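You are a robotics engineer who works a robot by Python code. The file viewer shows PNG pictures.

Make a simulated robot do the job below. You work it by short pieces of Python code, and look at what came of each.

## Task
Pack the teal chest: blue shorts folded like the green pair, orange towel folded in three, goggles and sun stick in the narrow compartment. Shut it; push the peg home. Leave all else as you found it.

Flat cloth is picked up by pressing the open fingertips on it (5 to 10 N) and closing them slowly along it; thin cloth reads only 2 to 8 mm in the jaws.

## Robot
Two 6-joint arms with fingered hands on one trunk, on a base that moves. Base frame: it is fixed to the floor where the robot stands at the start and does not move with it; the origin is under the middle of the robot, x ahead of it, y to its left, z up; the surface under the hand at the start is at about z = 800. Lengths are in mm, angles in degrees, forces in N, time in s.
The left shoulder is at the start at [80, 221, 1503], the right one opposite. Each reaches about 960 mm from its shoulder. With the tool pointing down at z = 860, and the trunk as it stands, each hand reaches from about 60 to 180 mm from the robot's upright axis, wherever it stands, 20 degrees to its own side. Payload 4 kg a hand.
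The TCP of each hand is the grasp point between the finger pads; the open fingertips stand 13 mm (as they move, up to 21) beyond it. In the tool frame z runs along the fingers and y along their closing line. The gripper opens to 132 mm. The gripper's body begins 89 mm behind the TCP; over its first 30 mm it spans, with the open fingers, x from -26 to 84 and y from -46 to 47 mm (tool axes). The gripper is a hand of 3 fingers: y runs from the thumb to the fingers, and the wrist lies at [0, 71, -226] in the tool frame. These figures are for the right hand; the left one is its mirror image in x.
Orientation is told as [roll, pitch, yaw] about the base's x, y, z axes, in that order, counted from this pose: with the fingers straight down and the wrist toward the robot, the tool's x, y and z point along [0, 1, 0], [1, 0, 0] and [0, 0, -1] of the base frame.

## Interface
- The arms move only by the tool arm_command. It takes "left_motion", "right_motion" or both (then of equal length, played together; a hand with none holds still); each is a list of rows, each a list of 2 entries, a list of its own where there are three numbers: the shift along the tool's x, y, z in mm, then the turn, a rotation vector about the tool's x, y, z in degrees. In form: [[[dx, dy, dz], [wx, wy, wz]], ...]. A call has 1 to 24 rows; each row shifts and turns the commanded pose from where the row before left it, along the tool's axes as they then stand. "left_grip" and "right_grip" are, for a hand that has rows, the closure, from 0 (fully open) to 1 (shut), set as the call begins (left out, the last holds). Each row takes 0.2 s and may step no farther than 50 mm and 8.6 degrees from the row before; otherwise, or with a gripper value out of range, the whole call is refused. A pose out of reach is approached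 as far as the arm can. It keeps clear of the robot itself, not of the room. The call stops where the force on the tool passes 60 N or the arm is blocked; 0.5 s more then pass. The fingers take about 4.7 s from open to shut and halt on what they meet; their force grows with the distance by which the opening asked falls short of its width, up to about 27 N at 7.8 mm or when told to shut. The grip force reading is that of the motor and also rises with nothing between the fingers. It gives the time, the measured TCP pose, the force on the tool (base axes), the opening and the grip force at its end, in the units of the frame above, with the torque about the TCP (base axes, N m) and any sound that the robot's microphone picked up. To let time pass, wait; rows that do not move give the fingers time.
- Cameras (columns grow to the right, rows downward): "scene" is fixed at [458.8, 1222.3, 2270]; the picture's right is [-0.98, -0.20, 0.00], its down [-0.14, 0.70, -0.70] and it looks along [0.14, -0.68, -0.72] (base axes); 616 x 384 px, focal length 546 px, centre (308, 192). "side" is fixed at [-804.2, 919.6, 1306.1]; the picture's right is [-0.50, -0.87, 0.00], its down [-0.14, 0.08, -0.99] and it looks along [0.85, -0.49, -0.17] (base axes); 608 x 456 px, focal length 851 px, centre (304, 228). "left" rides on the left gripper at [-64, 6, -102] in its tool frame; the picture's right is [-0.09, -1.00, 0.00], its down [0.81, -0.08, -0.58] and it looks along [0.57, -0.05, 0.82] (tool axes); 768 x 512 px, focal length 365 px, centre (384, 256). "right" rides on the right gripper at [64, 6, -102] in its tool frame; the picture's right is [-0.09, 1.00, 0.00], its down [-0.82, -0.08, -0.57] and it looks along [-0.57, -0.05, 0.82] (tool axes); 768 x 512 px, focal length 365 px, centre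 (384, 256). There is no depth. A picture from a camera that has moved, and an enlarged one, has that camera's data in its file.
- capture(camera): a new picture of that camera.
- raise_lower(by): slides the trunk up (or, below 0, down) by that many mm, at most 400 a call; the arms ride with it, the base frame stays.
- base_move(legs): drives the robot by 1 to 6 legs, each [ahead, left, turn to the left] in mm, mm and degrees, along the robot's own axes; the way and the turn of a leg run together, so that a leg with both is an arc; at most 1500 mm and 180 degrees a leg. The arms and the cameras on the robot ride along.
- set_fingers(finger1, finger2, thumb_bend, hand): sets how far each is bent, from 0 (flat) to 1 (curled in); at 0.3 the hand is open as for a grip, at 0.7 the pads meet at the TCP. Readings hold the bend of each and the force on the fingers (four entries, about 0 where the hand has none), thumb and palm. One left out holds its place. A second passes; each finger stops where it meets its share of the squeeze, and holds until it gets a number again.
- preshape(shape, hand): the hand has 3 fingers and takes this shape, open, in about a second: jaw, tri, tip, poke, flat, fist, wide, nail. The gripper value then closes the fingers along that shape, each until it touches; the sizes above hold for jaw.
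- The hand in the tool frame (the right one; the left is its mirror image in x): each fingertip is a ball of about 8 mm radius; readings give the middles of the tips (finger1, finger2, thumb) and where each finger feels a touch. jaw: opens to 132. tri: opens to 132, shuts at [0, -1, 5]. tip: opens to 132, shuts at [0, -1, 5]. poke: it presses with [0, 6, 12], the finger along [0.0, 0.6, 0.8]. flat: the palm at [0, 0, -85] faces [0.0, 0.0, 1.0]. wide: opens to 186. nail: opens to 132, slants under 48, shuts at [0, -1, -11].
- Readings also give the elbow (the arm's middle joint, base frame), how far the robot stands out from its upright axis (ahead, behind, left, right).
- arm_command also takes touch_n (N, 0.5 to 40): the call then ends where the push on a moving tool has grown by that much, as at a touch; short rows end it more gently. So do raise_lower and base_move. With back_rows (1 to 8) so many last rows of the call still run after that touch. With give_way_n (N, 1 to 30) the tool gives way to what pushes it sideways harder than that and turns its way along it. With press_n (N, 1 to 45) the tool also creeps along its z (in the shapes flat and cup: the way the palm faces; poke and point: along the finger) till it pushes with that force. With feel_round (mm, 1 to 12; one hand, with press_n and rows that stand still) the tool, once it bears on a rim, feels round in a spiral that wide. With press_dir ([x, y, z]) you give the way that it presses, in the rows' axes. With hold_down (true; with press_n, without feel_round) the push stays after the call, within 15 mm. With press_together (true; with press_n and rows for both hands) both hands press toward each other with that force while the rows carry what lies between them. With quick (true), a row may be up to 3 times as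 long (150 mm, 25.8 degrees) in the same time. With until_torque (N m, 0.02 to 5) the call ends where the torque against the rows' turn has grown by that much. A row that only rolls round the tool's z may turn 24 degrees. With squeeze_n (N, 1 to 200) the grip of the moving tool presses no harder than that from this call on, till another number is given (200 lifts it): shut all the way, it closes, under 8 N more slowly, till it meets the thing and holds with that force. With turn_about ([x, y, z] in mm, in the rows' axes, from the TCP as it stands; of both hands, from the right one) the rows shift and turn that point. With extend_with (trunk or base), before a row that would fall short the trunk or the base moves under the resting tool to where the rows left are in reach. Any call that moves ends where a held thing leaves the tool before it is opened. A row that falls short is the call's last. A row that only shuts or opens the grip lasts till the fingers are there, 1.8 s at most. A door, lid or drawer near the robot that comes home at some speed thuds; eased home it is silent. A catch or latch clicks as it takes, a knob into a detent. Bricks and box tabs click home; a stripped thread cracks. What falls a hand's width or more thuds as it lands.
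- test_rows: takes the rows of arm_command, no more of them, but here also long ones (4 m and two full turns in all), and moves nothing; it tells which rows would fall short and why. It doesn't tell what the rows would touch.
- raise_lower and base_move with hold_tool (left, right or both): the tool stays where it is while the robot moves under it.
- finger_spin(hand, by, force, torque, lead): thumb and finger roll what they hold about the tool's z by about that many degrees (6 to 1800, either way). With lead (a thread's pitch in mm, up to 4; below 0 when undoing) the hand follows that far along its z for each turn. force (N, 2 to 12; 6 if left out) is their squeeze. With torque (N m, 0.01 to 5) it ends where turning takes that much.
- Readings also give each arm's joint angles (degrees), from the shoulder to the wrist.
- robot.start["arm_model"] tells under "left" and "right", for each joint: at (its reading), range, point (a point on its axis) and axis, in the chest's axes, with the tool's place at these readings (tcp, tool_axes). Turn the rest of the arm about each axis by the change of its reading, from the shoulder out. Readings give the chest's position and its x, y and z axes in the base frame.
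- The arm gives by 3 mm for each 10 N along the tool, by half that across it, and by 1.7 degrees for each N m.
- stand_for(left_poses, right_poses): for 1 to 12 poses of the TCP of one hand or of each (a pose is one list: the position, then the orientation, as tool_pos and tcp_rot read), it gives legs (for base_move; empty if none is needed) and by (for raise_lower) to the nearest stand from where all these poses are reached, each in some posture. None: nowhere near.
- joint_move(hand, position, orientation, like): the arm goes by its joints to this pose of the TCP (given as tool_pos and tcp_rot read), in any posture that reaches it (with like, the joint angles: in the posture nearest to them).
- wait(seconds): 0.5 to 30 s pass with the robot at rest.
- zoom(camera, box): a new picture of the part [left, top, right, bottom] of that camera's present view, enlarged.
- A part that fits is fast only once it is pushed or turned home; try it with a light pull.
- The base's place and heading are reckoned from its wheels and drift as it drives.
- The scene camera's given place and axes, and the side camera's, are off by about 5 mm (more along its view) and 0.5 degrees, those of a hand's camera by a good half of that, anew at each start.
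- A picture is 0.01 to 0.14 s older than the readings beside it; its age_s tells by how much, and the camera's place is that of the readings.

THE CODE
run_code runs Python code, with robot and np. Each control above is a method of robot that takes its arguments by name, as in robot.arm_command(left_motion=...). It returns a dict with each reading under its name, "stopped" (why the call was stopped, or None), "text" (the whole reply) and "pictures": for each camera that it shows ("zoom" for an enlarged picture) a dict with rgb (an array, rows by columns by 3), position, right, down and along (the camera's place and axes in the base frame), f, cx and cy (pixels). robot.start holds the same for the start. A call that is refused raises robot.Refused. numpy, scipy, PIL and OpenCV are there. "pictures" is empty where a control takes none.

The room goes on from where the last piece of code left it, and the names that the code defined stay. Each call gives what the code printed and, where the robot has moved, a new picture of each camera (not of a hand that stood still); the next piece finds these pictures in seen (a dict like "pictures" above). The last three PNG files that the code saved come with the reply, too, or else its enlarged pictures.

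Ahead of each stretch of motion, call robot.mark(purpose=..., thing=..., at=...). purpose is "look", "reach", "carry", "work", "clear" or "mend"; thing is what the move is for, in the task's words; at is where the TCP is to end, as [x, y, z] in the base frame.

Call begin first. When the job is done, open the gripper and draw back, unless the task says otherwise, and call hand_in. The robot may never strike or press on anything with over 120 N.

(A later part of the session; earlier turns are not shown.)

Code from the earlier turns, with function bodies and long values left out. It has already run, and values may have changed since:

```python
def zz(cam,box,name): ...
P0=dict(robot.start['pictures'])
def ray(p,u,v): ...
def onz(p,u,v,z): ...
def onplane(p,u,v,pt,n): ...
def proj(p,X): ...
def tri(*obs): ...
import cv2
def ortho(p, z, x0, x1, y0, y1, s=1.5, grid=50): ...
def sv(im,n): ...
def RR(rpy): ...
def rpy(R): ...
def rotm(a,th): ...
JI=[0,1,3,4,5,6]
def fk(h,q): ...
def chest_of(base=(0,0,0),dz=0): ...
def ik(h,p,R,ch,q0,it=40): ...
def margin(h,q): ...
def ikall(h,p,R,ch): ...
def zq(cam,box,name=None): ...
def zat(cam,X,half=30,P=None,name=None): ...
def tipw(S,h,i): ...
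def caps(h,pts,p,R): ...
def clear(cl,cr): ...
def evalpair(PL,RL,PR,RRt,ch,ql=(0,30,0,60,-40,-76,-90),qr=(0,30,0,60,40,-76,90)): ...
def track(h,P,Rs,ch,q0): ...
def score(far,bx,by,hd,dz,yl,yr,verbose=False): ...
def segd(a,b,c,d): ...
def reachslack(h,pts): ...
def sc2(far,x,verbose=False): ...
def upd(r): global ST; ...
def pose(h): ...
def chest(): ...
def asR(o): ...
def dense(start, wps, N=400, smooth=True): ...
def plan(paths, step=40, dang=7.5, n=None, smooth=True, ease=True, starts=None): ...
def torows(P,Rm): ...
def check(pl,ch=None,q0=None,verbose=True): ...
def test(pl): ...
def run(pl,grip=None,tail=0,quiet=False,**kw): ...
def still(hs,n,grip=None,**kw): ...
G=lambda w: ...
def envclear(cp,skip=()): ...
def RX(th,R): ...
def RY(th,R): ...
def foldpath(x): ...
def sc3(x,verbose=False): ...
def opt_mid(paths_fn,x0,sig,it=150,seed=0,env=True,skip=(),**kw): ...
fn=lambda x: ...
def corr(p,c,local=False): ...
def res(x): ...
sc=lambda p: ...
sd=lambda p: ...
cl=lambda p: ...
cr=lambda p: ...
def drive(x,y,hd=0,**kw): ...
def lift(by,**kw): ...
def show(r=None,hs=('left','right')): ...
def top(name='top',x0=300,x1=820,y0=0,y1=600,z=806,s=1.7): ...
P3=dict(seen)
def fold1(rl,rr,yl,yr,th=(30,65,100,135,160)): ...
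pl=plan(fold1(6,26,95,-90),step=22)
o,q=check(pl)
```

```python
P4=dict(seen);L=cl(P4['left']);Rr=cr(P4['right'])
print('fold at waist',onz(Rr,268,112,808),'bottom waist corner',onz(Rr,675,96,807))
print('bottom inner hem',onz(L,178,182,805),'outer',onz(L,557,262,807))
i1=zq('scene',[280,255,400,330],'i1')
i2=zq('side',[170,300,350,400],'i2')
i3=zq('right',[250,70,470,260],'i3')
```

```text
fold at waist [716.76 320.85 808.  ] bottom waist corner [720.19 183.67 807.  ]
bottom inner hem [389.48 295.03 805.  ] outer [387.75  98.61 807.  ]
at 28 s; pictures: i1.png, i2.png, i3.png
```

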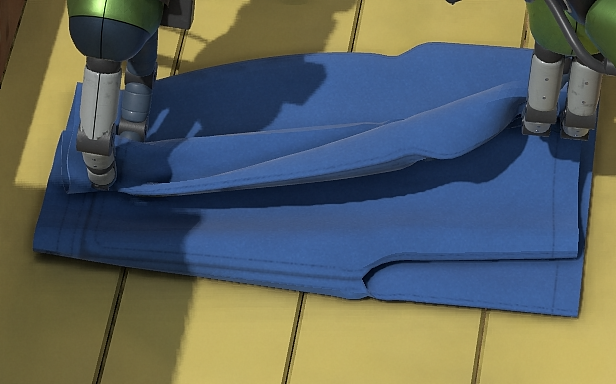

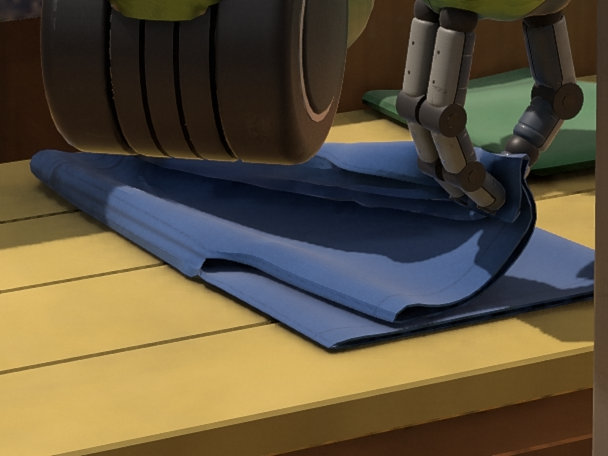

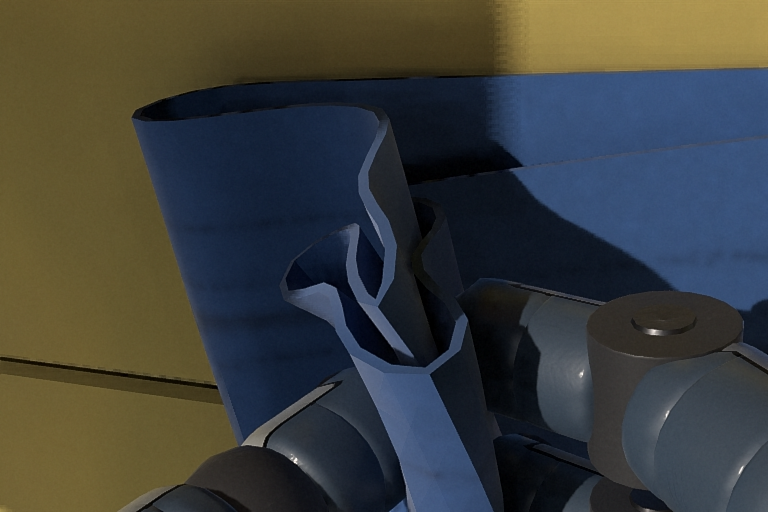

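```python
print('waist fold',tri((sc(i1),34,252),(cr(i3),133,117),(sd(i2),30,162)))
print('top inner hem',tri((sc(i1),577,257),(sd(i2),394,321),(L,250,199)))
print('bot inner hem',tri((sc(i1),578,317),(sd(i2),330,350),(L,178,182)))
print('crotch',tri((sc(i1),362,280),(sd(i2),204,260)),tri((sc(i1),368,297),(sd(i2),199,277)))
```

```text
waist fold (array([717.1, 315.3, 815.8]), [2.0, 1.3, 1.8])
top inner hem (array([391.4, 254.4, 811. ]), [0.7, 1.7, 1.7])
bot inner hem (array([387.9, 292.7, 804.5]), [1.0, 2.2, 2.9])
crotch (array([517.8, 296.6, 812.6]), [0.3, 0.3]) (array([512.8, 302.5, 805.4]), [0.2, 0.2])
at 28 s; pictures: none, as the robot has not moved
```

```python
robot.mark(purpose='mend',thing='blue shorts',at=[419,338,915])
RLm=lambda r,y=92:RX(r,RR([0,0,y]));RRm=lambda r,y=-91:RX(r,RR([0,0,y]))
pl=plan({'left':[([419,250,903],RLm(4)),([419,300,925],RLm(2)),([419,340,912],RLm(0))],
'right':[([685,287,857],RRm(20)),([685,308,866],RRm(16)),([685,325,862],RRm(13))]},step=22);check(pl);r=run(pl)
i1=zq('scene',[280,265,400,340],'i1');top()
```

```text
rows 8 L err 0 marg 19 dq 4 | R err 0 marg 30 dq 3 | clear 20 at 0 qend {'left': [-19, -5, 0, 119, 37, -96, 121], 'right': [-12, 38, 0, 48, 53, -77, 95]}
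t 31.0 stopped: None base [26.2, 303.2, 0.2] chestz 1405.6 {}
  left [418.5, 340.9, 912.2] [0.3, 0.0, 92.0] F [1.7, -0.2, -1.3] w 2.4 gf 26.8 ff [0.0, 0.0, 0.0, 0.1, 0.0, 0.0] q [-19, -5, 0, 120, 37, -96, 122]
  right [685.0, 327.4, 862.3] [-0.2, 13.2, -90.8] F [0.0, -0.2, -0.3] w 0.0 gf 26.7 ff [0.0, 0.1, 0.0, 0.1, 0.1, 0.0] q [-12, 37, 0, 50, 53, -77, 95]
at 31 s; pictures: scene, right, left, side, i1.png, top.png
```

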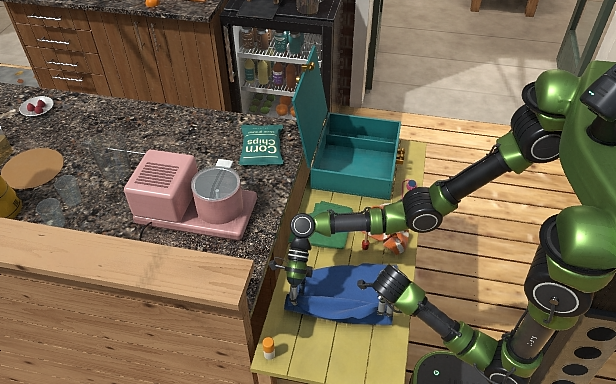

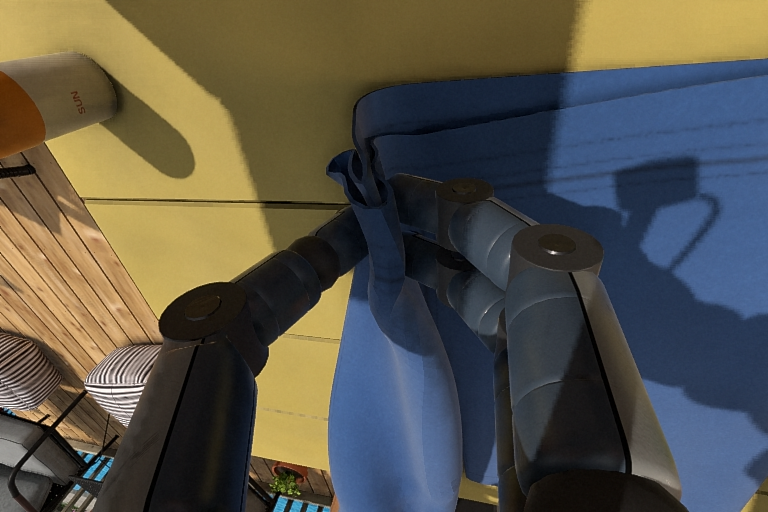

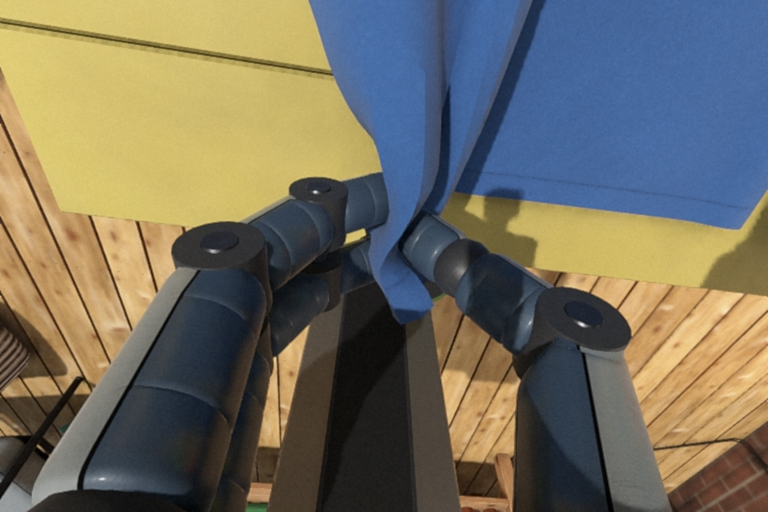

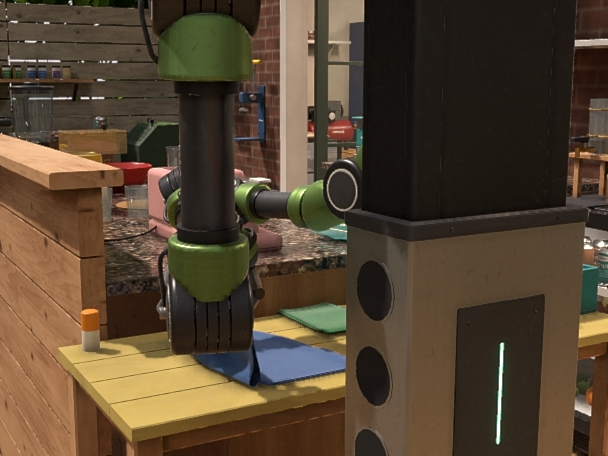

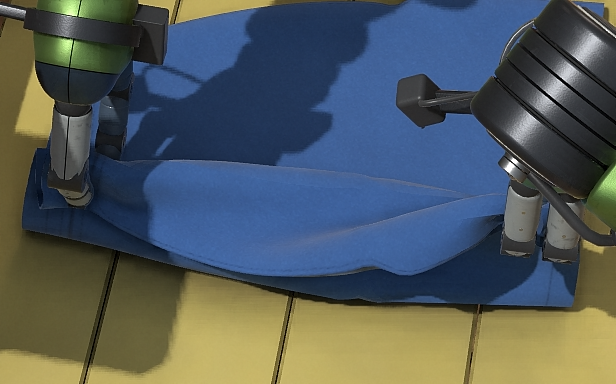

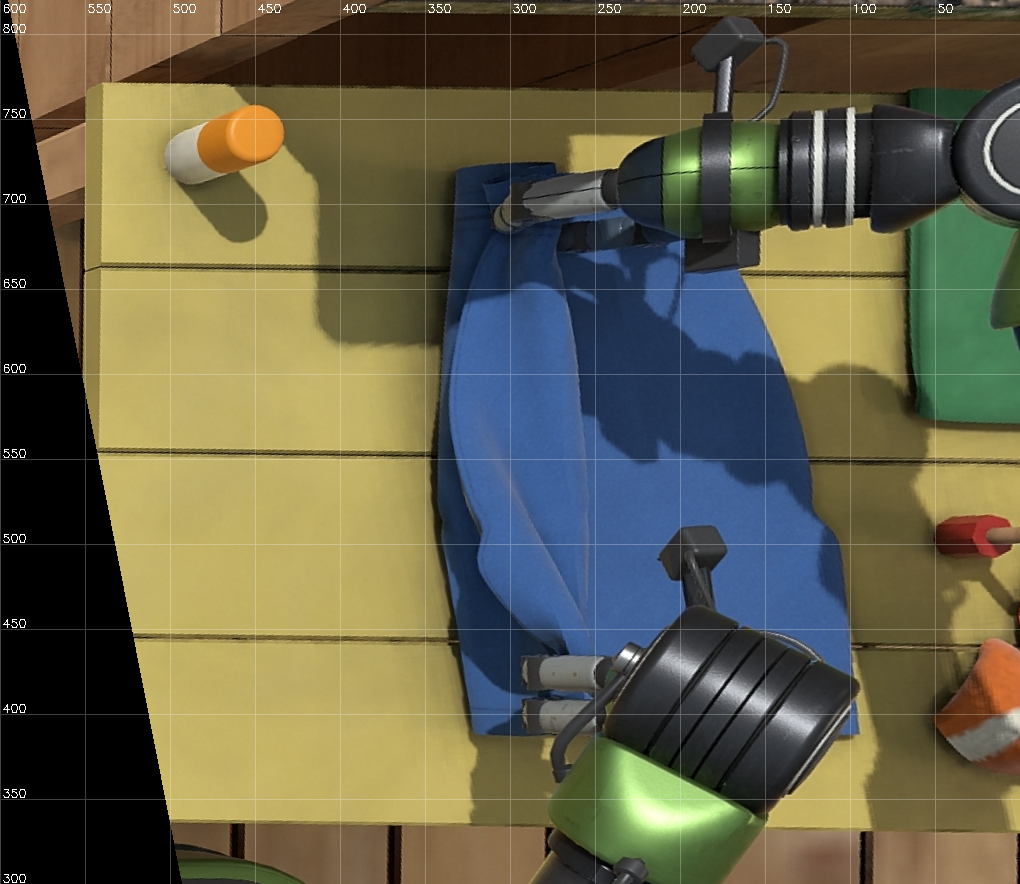

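```python
robot.mark(purpose='work',thing='blue shorts',at=[419,205,834])
pl=plan({'left':[([419,295,897],RLm(2)),([419,250,865],RLm(5)),([419,207,836],RLm(9))],
'right':[([685,303,855],RRm(18)),([685,282,844],RRm(22)),([685,266,833],RRm(26))]},step=20);check(pl);r=run(pl)
i1=zq('scene',[280,255,400,330],'i1');i2=zq('side',[170,300,350,400],'i2');top()
```

```text
rows 8 L err 0 marg 20 dq 4 | R err 0 marg 22 dq 3 | clear 43 at 8 qend {'left': [-41, 6, 0, 96, 22, -80, 134], 'right': [-3, 39, 0, 34, 68, -80, 76]}
t 33.1 stopped: None base [26.2, 303.2, 0.2] chestz 1405.7 {}
  left [419.9, 206.1, 835.7] [-0.5, -9.1, 92.2] F [2.2, 0.8, -0.6] w 2.4 gf 27.3 ff [0.1, 0.0, 0.1, 0.1, 0.0, 0.0] q [-42, 6, 0, 96, 22, -80, 134]
  right [685.4, 265.6, 833.1] [-0.6, 26.0, -91.1] F [-1.2, -0.3, -0.1] w 0.0 gf 26.9 ff [0.0, 0.0, 0.1, 0.0, 0.0, 0.0] q [-2, 38, 0, 37, 67, -81, 78]
at 33 s; pictures: scene, right, left, side, i1.png, i2.png, top.png
```

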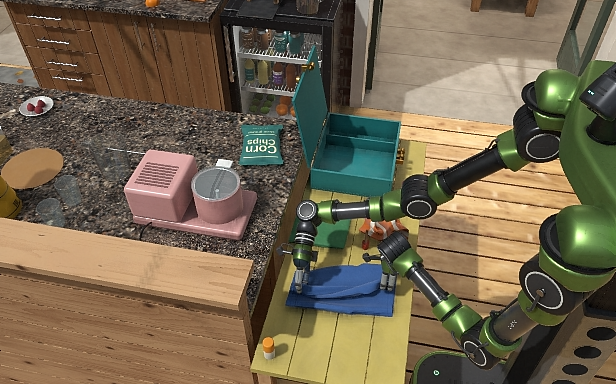

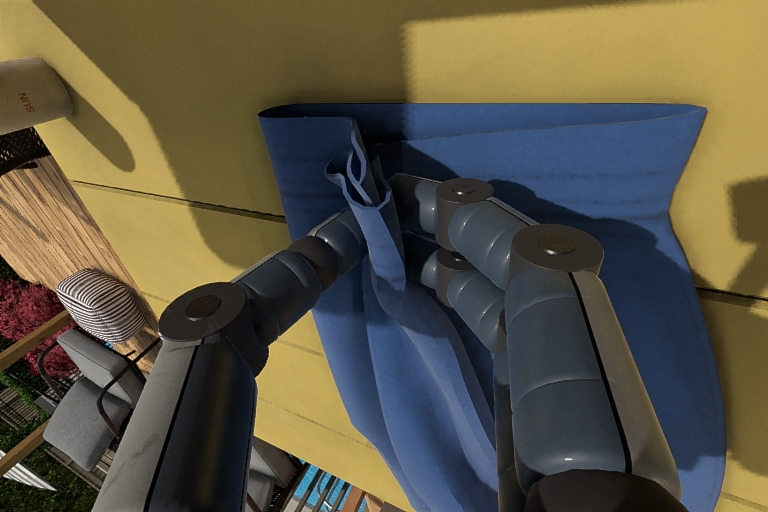

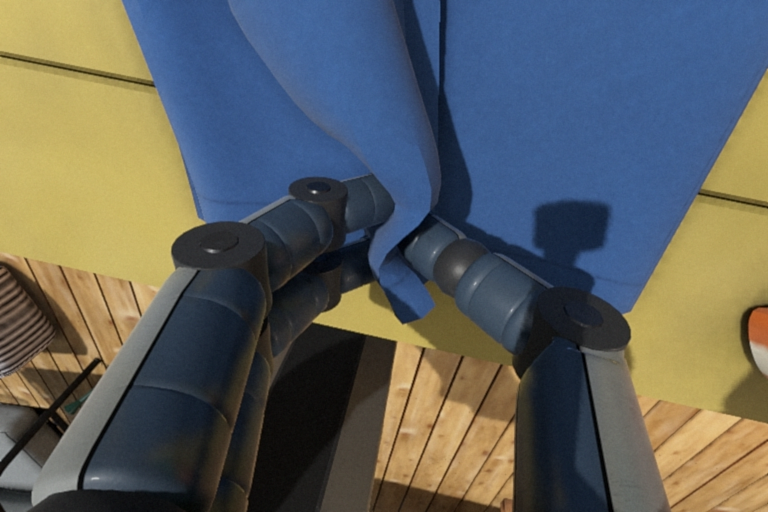

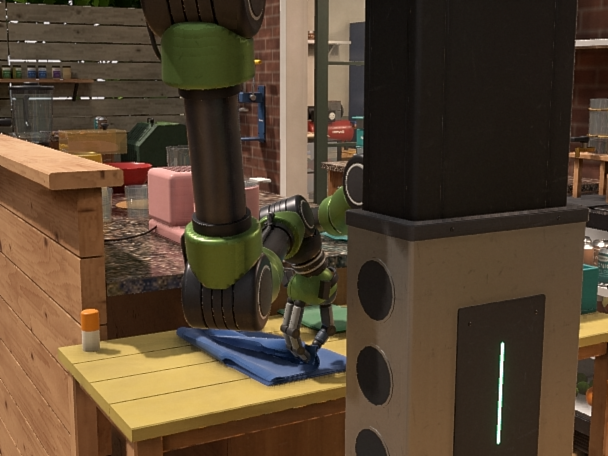

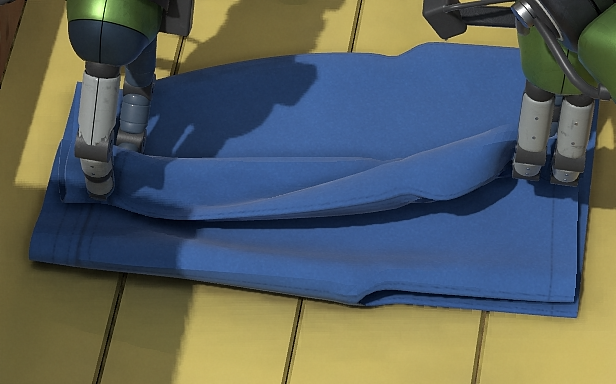

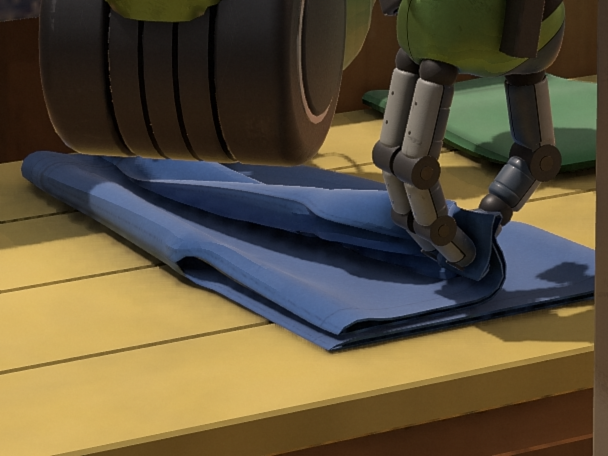

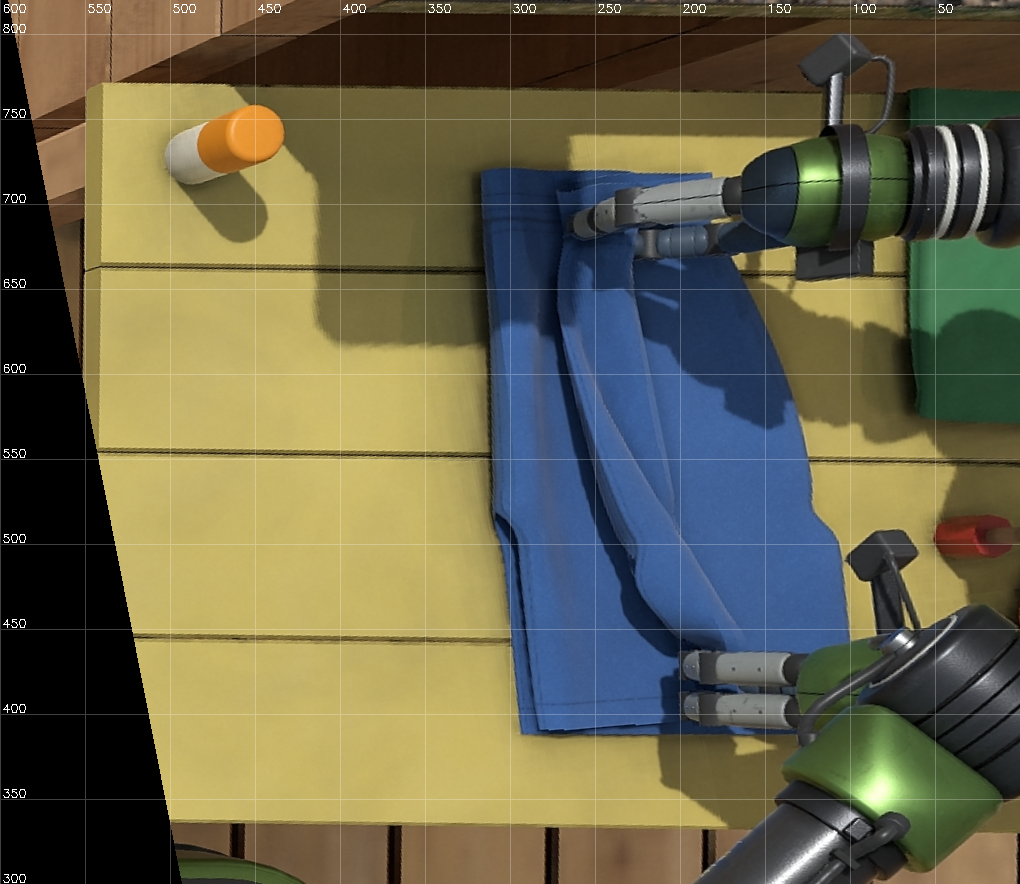

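```python
robot.mark(purpose='clear',thing='blue shorts',at=[419,186,832])
def hold(pl,n):
    return {h:(np.concatenate([np.repeat(P[:1],n,0),P]),np.concatenate([np.repeat(Rm[:1],n,0),Rm])) for h,(P,Rm) in pl.items()}
pl=hold(plan({'left':[([419,186,832],RLm(4))],'right':[([685,246,834],RRm(12))]},n=6),3);check(pl)
r=run(pl,grip={'left':G(45),'right':G(45)})
i1=zq('scene',[280,255,400,330],'i1');i2=zq('side',[170,300,350,400],'i2')
```

```text
rows 9 L err 0 marg 35 dq 1 | R err 0 marg 22 dq 4 | clear 28 at 9 qend {'left': [-41, 6, 0, 94, 26, -75, 132], 'right': [-5, 36, 0, 46, 53, -80, 88]}
t 36.7 stopped: None base [26.2, 303.2, 0.2] chestz 1405.6 {}
  left [417.8, 187.6, 831.7] [0.0, -4.1, 91.6] F [1.0, 0.1, -0.8] w 44.8 gf 0.0 ff [0.1, 0.0, 0.1, 0.0, 0.1, 0.0] q [-42, 6, 0, 95, 26, -76, 132]
  right [685.2, 245.9, 834.3] [0.1, 11.9, -90.9] F [0.1, 0.1, -0.3] w 46.0 gf 0.0 ff [0.1, 0.0, 0.0, 0.1, 0.1, 0.1] q [-5, 35, 0, 49, 52, -81, 88]
at 37 s; pictures: scene, right, left, side, i1.png, i2.png
```

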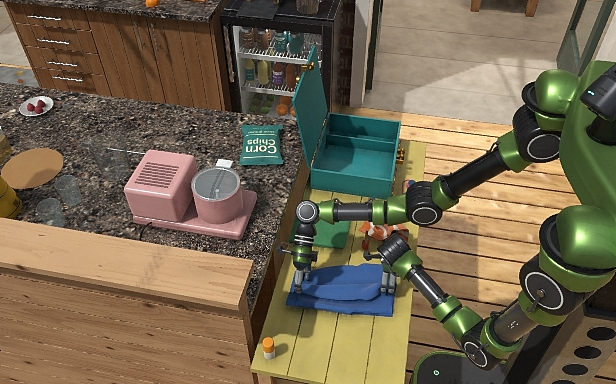

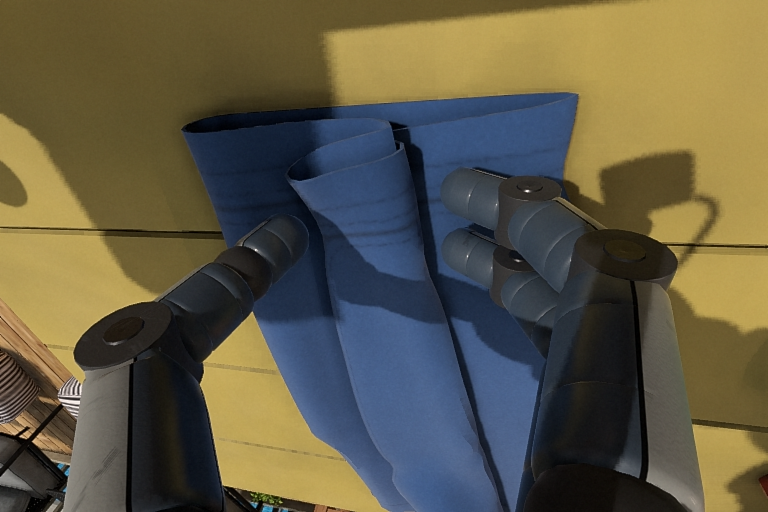

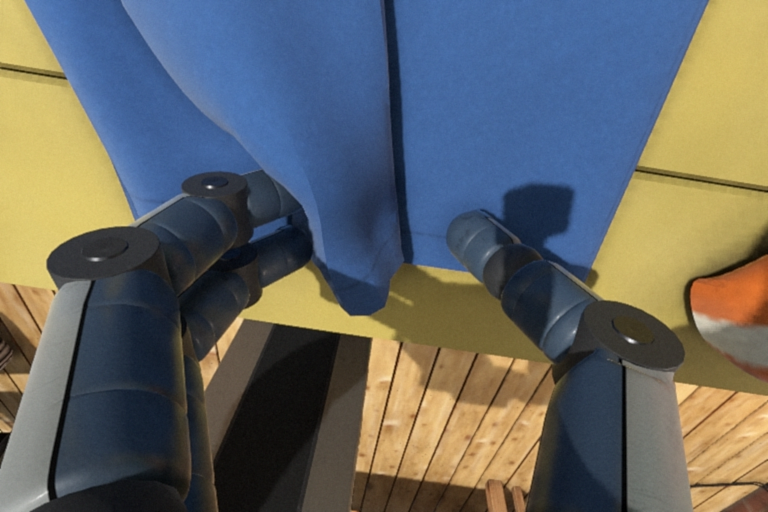

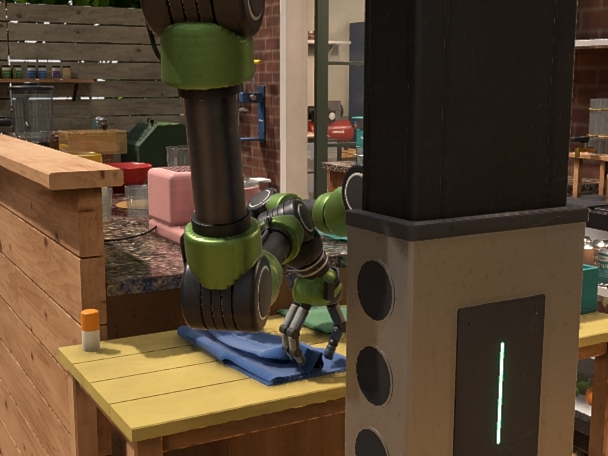

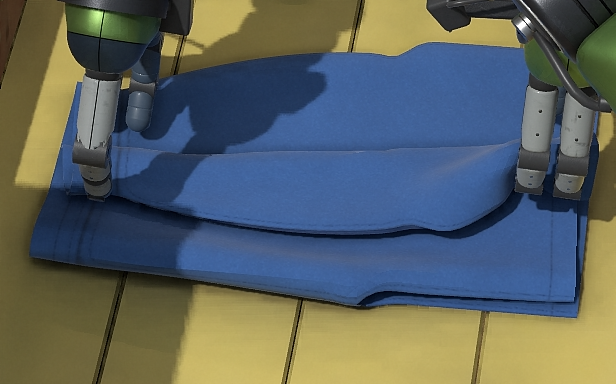

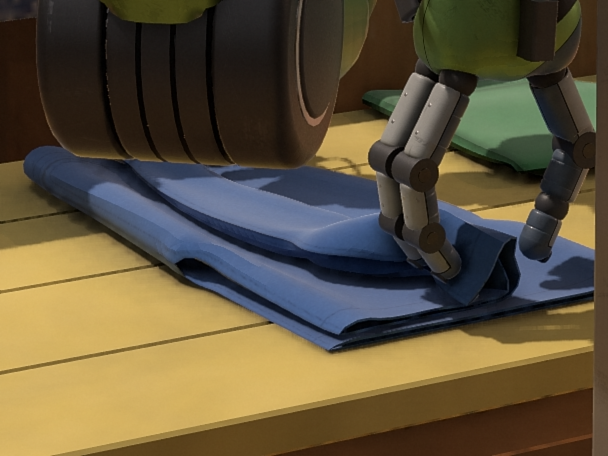

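```python
sw={'left':[([421,178,824],RLm(-3)),([422,140,825],RLm(-12)),([422,100,830],RLm(-20))],
'right':[([684,240,824],RRm(1)),([683,205,823],RRm(0)),([682,170,827],RRm(0))]}
pl=plan(sw,step=12,dang=4);o,q=check(pl);print(o[:,6].round())
```

```text
rows 10 L err 0 marg 41 dq 3 | R err 0 marg 30 dq 4 | clear 29 at 0 qend {'left': [-41, 6, 0, 87, 50, -56, 118], 'right': [-2, 34, 0, 51, 40, -85, 90]}
[29. 31. 32. 33. 36. 38. 40. 41. 42. 43. 44.]
at 37 s; pictures: none, as the robot has not moved
```

```python
robot.mark(purpose='work',thing='blue shorts',at=[422,100,830])
r=run(pl)
i1=zq('scene',[280,250,400,325],'i1');i2=zq('side',[170,300,350,400],'i2');top()
```

```text
t 39.2 stopped: None base [26.2, 303.2, 0.2] chestz 1405.6 {}
  left [422.5, 100.1, 830.7] [0.5, 20.0, 92.3] F [2.7, 0.4, -0.7] w 45.0 gf 0.2 ff [0.1, 0.0, 0.0, 0.0, 0.1, 0.0] q [-41, 6, 0, 88, 50, -56, 119]
  right [681.8, 170.4, 827.1] [-0.1, 0.3, -91.3] F [-0.3, 0.1, 0.2] w 45.2 gf 0.0 ff [0.0, 0.0, 0.0, 0.0, 0.1, 0.1] q [-2, 33, 0, 54, 40, -85, 90]
at 39 s; pictures: scene, right, left, side, i1.png, i2.png, top.png
```

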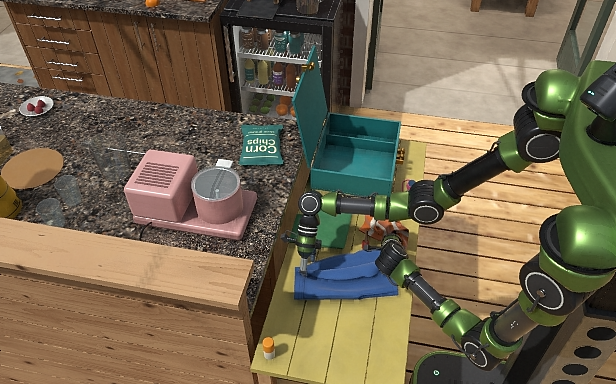

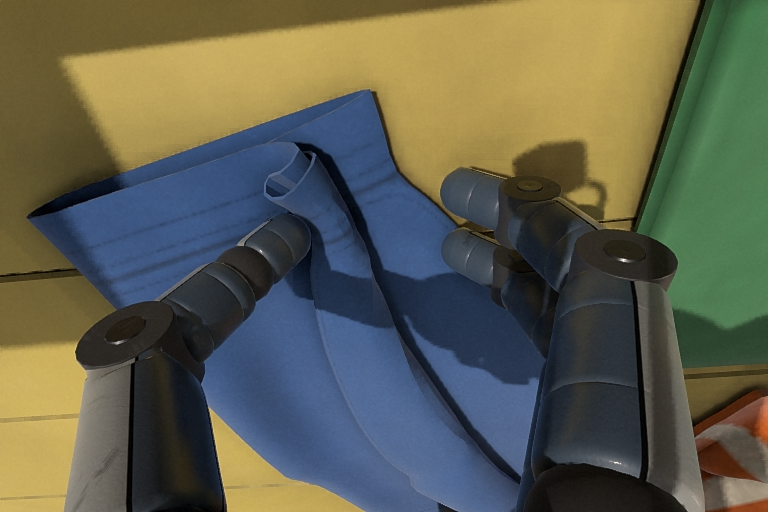

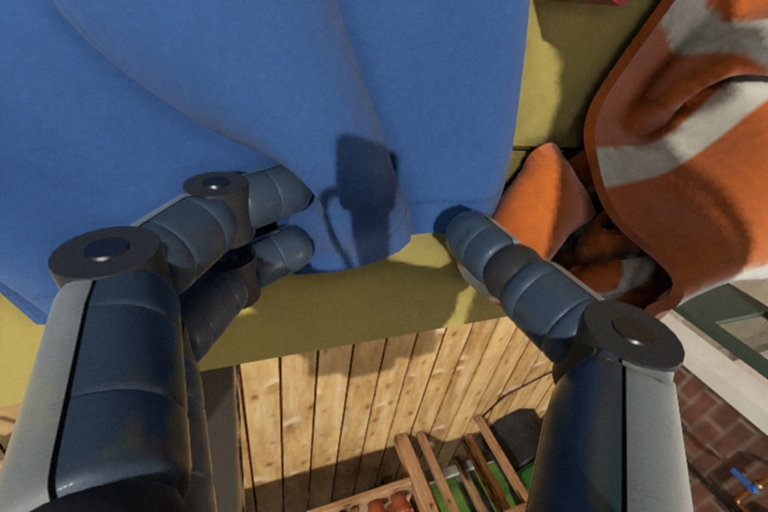

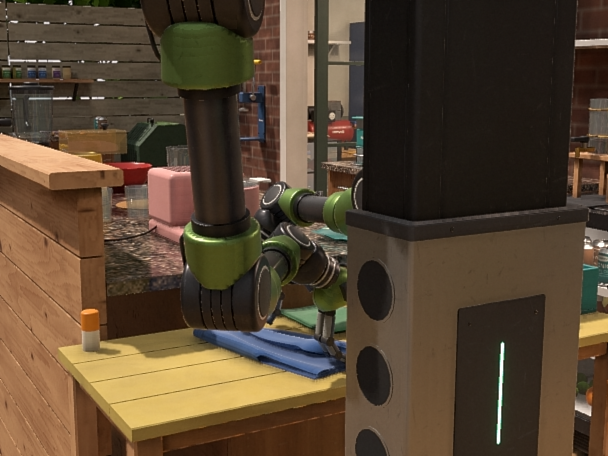

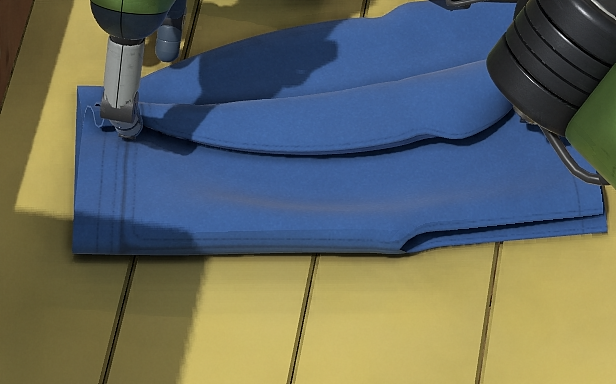

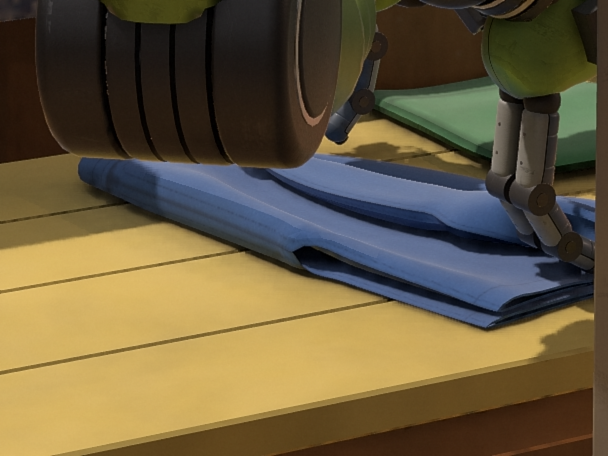

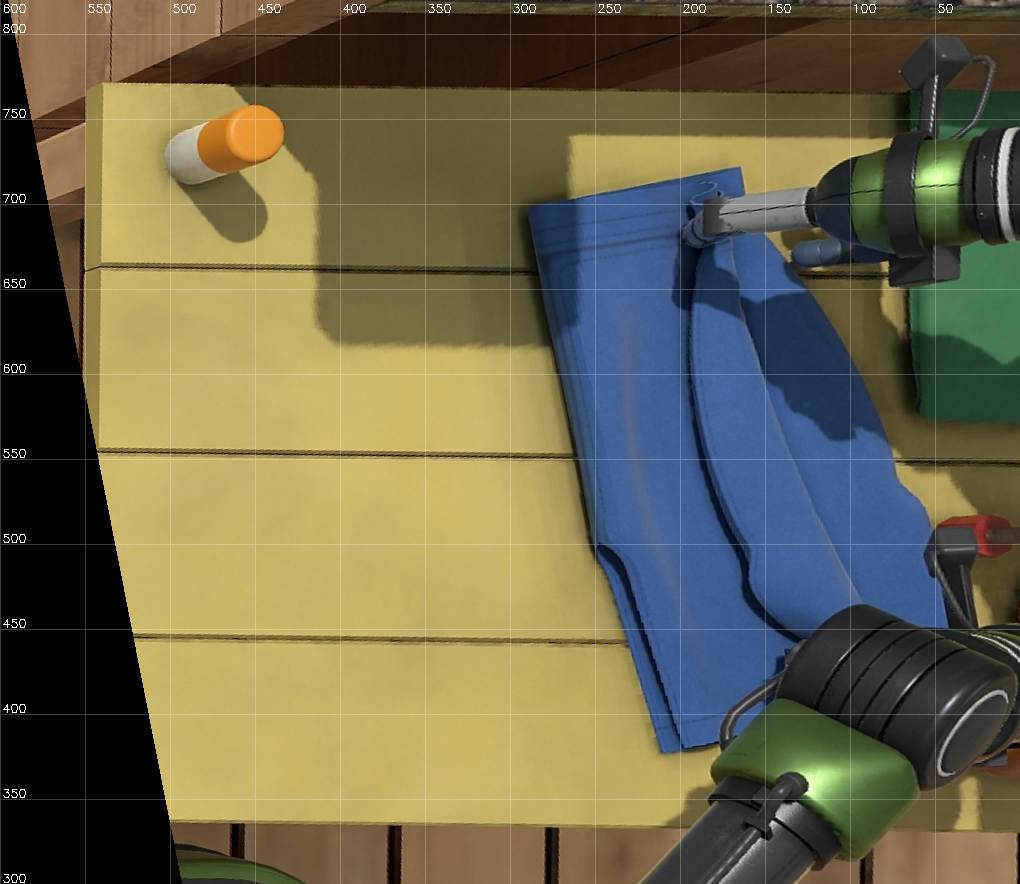

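```python
j1=zq('scene',[345,220,415,280],'j1')
def axis_rot(ax,deg): return rotm(np.array(ax,float)/np.linalg.norm(ax),np.radians(deg))
def fold2path(al,cx,cy,pitch,yawoff=0,base_yaw=180):
    e=np.array([np.cos(np.radians(al)),np.sin(np.radians(al)),0]);n=np.array([-e[1],e[0],0]);c=np.array([cx,cy,0])-68*n
    out=[]
    for s,z,f in ((170,816,0),(85,885,.2),(0,950,.45),(-75,890,.75),(-140,835,1)):
        out.append((c+e*s+[0,0,z],axis_rot(n,-pitch*f)@RR([0,0,base_yaw+al+yawoff])))
    return out
def seqcheck(h,wps,ch,q0,n=4):
    q=np.array(q0,float);o=[]
    pl=plan({h:wps[1:]},starts={h:wps[0]},step=30)[h]
    for p,R in zip(*pl):
        qq,e,pts=ik(h,p,R,ch,q,it=80);o.append([e,margin(h,qq),np.abs(qq-q).max(),*qq[JI]]);q=qq
    return np.array(o)
for by in (0,-80,-160):
  for al in (0,-10,-20):
    for pitch in (0,30):
        o=seqcheck('left',fold2path(al,545,320,pitch),chest_of((26,by,0),-97),(0,30,0,60,20,-50,150))
        print(by,al,pitch,'err %.0f marg %.0f dq %.0f'%(o[:,0].max(),o[:,1].min(),o[1:,2].max()),o[0,3:].round(),o[-1,3:].round())
```

```text
0 0 0 err 15 marg 0 dq 8 [  3.  26.  63.   3. -49. 172.] [  8. -23. 122.   6. -59. 171.]
0 0 30 err 14 marg 0 dq 18 [  3.  26.  63.   3. -49. 172.] [ 14. -38. 119.  51. -17. 126.]
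0 -10 0 err 0 marg 6 dq 7 [  2.  23.  68.  10. -52. 165.] [ 17. -23. 122.  19. -63. 149.]
0 -10 30 err 0 marg 7 dq 12 [  2.  23.  68.  10. -52. 165.] [ 37. -36. 118.  70. -47.  98.]
0 -20 0 err 0 marg 16 dq 7 [  0.  20.  72.  16. -55. 155.] [ 26. -21. 121.  29. -72. 131.]
0 -20 30 err 0 marg 17 dq 10 [  0.  20.  72.  16. -55. 155.] [ 50. -29. 115.  70. -70.  93.]
-80 0 0 err 0 marg 6 dq 8 [ 12.  28.  60.  10. -49. 164.] [ 26. -20. 119.  18. -64. 151.]
-80 0 30 err 0 marg 7 dq 12 [ 12.  28.  60.  10. -49. 164.] [ 42. -32. 116.  67. -43. 103.]
-80 -10 0 err 0 marg 16 dq 7 [ 10.  25.  65.  16. -53. 154.] [ 34. -18. 118.  28. -72. 134.]
-80 -10 30 err 0 marg 18 dq 10 [ 10.  25.  65.  16. -53. 154.] [ 55. -27. 113.  70. -65.  96.]
-80 -20 0 err 0 marg 26 dq 7 [  9.  21.  70.  22. -57. 145.] [ 41. -14. 115.  35. -81. 120.]
-80 -20 30 err 0 marg 26 dq 9 [  9.  21.  70.  22. -57. 145.] [ 62. -19. 108.  70. -82.  92.]
-160 0 0 err 0 marg 15 dq 9 [ 20.  32.  53.  17. -48. 153.] [ 40. -13. 114.  26. -70. 138.]
-160 0 30 err 0 marg 18 dq 10 [ 20.  32.  53.  17. -48. 153.] [ 57. -23. 111.  68. -58. 100.]
-160 -10 0 err 0 marg 25 dq 7 [ 18.  29.  59.  22. -53. 144.] [ 46. -10. 111.  33. -79. 124.]
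-160 -10 30 err 0 marg 28 dq 8 [ 18.  29.  59.  22. -53. 144.] [ 65. -16. 106.  69. -75.  95.]
-160 -20 0 err 0 marg 23 dq 6 [ 18.  25.  65.  27. -59. 135.] [ 51.  -5. 107.  37. -87. 112.]
-160 -20 30 err 0 marg 26 dq 8 [ 18.  25.  65.  27. -59. 135.] [ 68.  -8.  99.  70. -89.  91.]
at 39 s; pictures: j1.png
```

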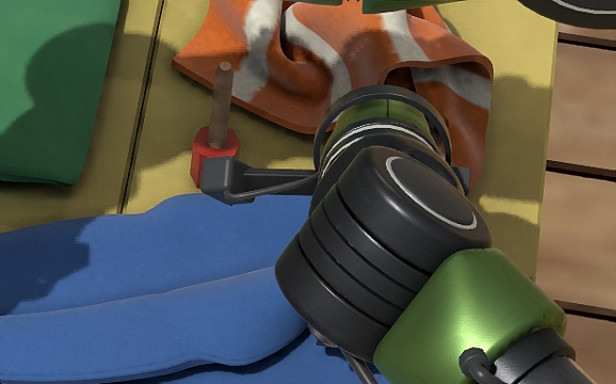

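```python
pl=plan({'left':[([424,102,862],RLm(-18)),([490,185,880],RLm(-8,97)),([556,224,848],RLm(0,101))],
'right':[([678,140,868],RRm(5)),([650,60,930],RRm(8)),([610,10,970],RRm(5,-95))]},step=30);o,q=check(pl);print(o[:,6].round())
if o[:,6].min()>20 and o[:,[0,3]].max()<1:
    robot.mark(purpose='mend',thing='blue shorts',at=[556,224,820])
    r=run(pl);top()
```

```text
rows 9 L err 0 marg 39 dq 5 | R err 2 marg 0 dq 5 | clear 39 at 1 qend {'left': [-27, 18, 0, 80, 32, -74, 126], 'right': [17, 26, 0, 88, 50, -115, 100]}
[ 44.  39.  40.  48.  75. 111. 126. 131. 133. 138.]
at 39 s; pictures: none, as the robot has not moved
```

```python
pl=plan({'left':[([424,102,862],RLm(-18)),([490,185,880],RLm(-8,97)),([556,224,848],RLm(0,101))],
'right':[([678,140,868],RRm(4)),([650,65,925],RY(-8,RRm(3))),([610,15,965],RY(-18,RRm(0,-95)))]},step=30);o,q=check(pl);print(o[:,6].round())
if o[:,6].min()>20 and o[:,[0,3]].max()<1:
    robot.mark(purpose='mend',thing='blue shorts',at=[556,224,820])
    r=run(pl);top()
```

```text
rows 9 L err 0 marg 39 dq 5 | R err 0 marg 11 dq 7 | clear 38 at 2 qend {'left': [-27, 18, 0, 80, 32, -74, 126], 'right': [17, 15, 0, 103, 46, -104, 89]}
[ 44.  39.  38.  43.  65.  95. 110. 114. 125. 133.]
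t 41.7 stopped: None base [26.2, 303.3, 0.2] chestz 1405.7 {}
  left [555.9, 223.7, 847.3] [0.3, 0.2, 100.9] F [1.1, -0.5, -0.6] w 45.2 gf 0.0 ff [0.1, 0.0, 0.0, 0.0, 0.0, 0.0] q [-27, 18, 0, 81, 32, -74, 126]
  right [610.1, 15.5, 966.1] [18.0, 1.3, -94.5] F [0.5, 0.2, -0.4] w 45.2 gf 0.0 ff [0.1, 0.0, 0.0, 0.0, 0.0, 0.0] q [17, 14, 0, 104, 46, -105, 89]
at 42 s; pictures: scene, right, left, side, top.png
```

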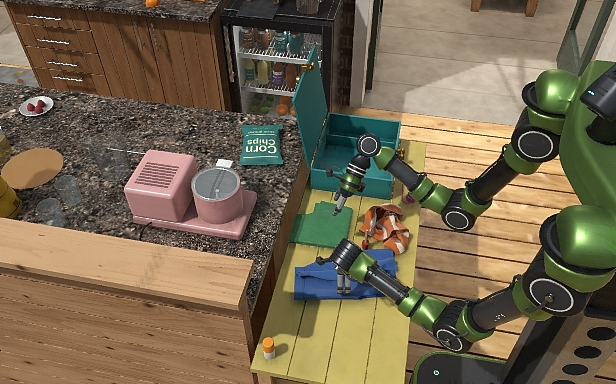

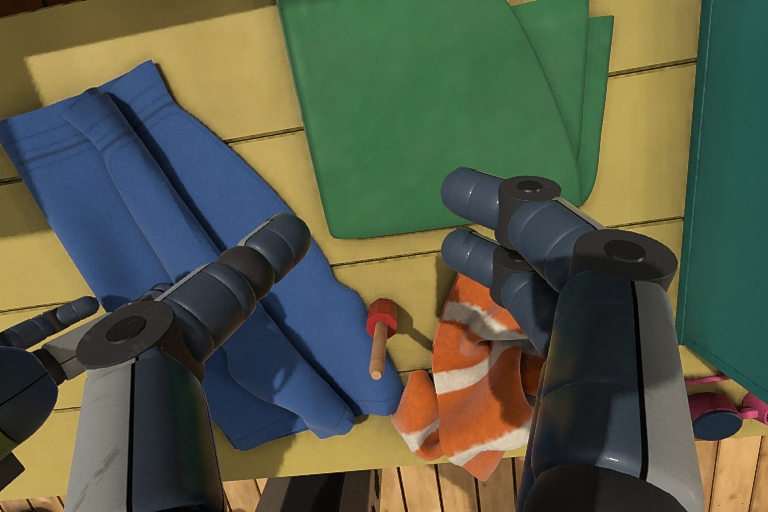

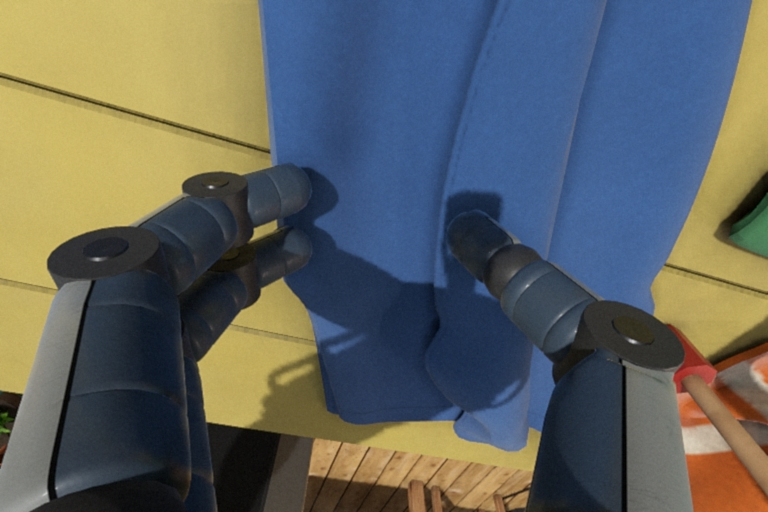

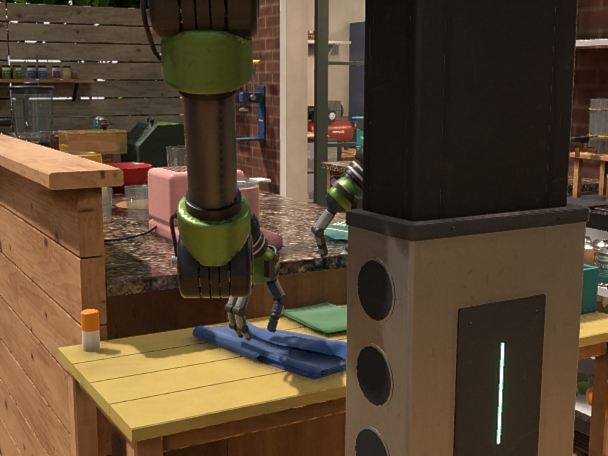

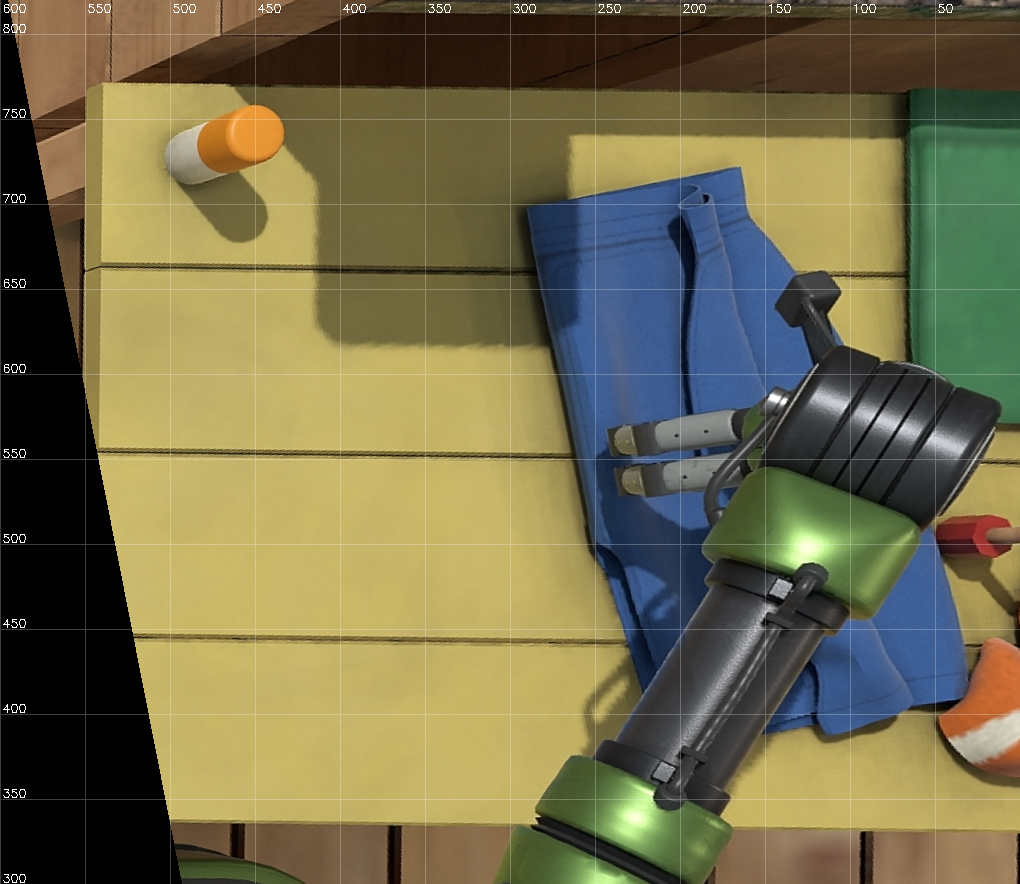

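```python
P5=dict(seen);L=cl(P5['left'])
for z in (808,818): print(z,'flap edge',[onz(L,*uv,z)[:2].round() for uv in((495,10),(455,130),(437,230),(435,320),(427,360),(462,410))],'crease',[onz(L,*uv,z)[:2].round() for uv in((603,10),(570,150),(555,250),(528,400))],'fold',[onz(L,*uv,z)[:2].round() for uv in((261,10),(272,150),(290,285))])
k1=zq('scene',[355,196,425,262],'k1')
k2=zq('right',[370,240,560,490],'k2')
k3=zq('side',[180,310,350,390],'k3')
```

```text
808 flap edge [array([624., 206.]), array([585., 203.]), array([541., 193.]), array([486., 174.]), array([453., 166.]), array([409., 124.])] crease [array([634., 172.]), array([591., 156.]), array([546., 135.]), array([433.,  86.])] fold [array([603., 278.]), array([558., 270.]), array([490., 253.])]
818 flap edge [array([624., 208.]), array([588., 206.]), array([546., 197.]), array([496., 178.]), array([465., 171.]), array([424., 132.])] crease [array([633., 177.]), array([593., 162.]), array([551., 143.]), array([446.,  97.])] fold [array([604., 276.]), array([562., 268.]), array([499., 253.])]
at 42 s; pictures: k1.png, k2.png, k3.png
```

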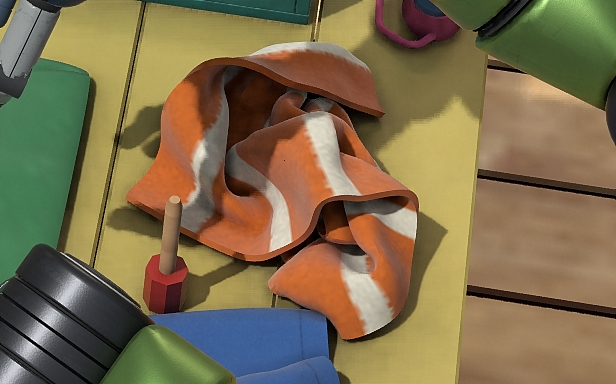

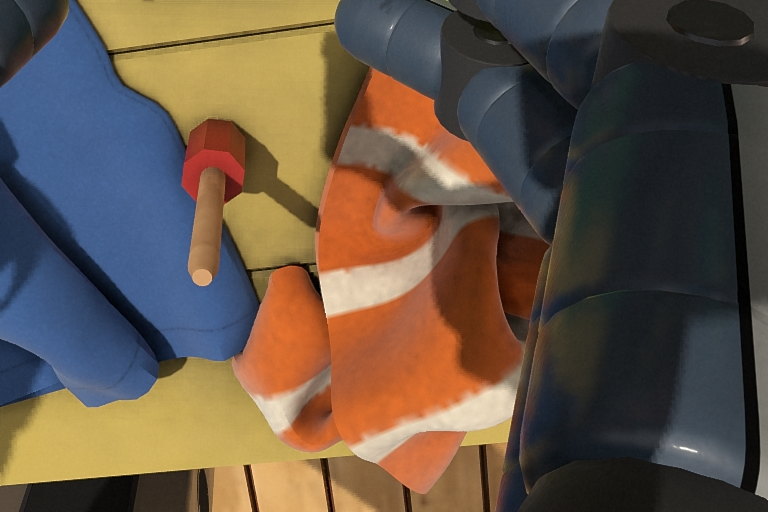

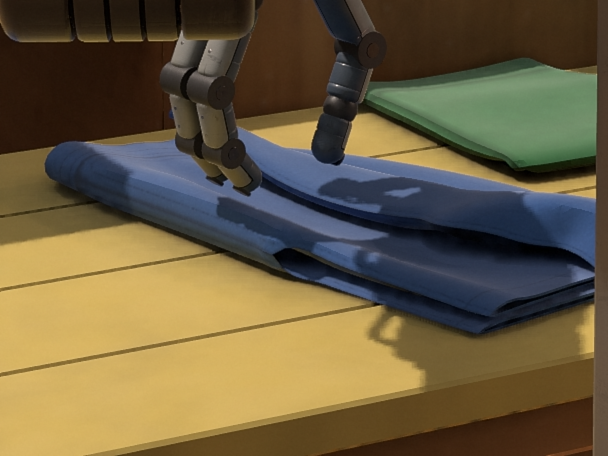

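```python
robot.mark(purpose='mend',thing='blue shorts',at=[589,285,816])
r=run(plan({'left':[([553,232,821],[0,0,101])]},n=4),grip={'left':G(24)})
r=still(('left',),5,press_n=4)
p,R=pose('left')
pl=plan({'left':[([589,285,p[2]],[0,0,82])]},n=9);check(pl)
r=run(pl,press_n=4);top()
```

```text
t 43.0 stopped: None base [26.2, 303.2, 0.2] chestz 1405.7 {}
  left [553.9, 231.9, 821.2] [-0.2, 0.1, 100.9] F [1.3, -0.6, -0.3] w 21.6 gf 0.1 ff [0.0, 0.0, 0.0, 0.1, 0.0, 0.1] q [-27, 16, 0, 78, 33, -71, 123]
t 44.6 stopped: None base [26.2, 303.2, 0.2] chestz 1405.7 {}
  left [553.7, 231.5, 817.3] [-0.3, 0.1, 100.9] F [1.7, -0.7, 3.9] w 24.8 gf 0.0 ff [0.1, 0.1, 0.0, 0.0, 0.1, 0.1] q [-27, 16, 0, 78, 33, -70, 123]
   > left_mean force : [1.64, -0.41, 2.29]
   > right_mean force : [0.52, 0.04, -0.33]
rows 9 L err 0 marg 31 dq 3 | R err 0 marg 10 dq 1 | clear 144 at 0 qend {'left': [-18, 23, 0, 68, 40, -84, 98], 'right': [17, 15, 0, 103, 46, -105, 89]}
t 47.0 stopped: None base [26.2, 303.3, 0.2] chestz 1405.6 {}
  left [588.1, 284.7, 816.5] [-0.1, 0.0, 82.4] F [1.0, -0.9, 1.5] w 19.6 gf 1.2 ff [0.1, 0.1, 0.0, 0.0, 0.1, 0.0] q [-18, 22, 0, 69, 39, -84, 99]
at 47 s; pictures: scene, left, side, top.png
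```

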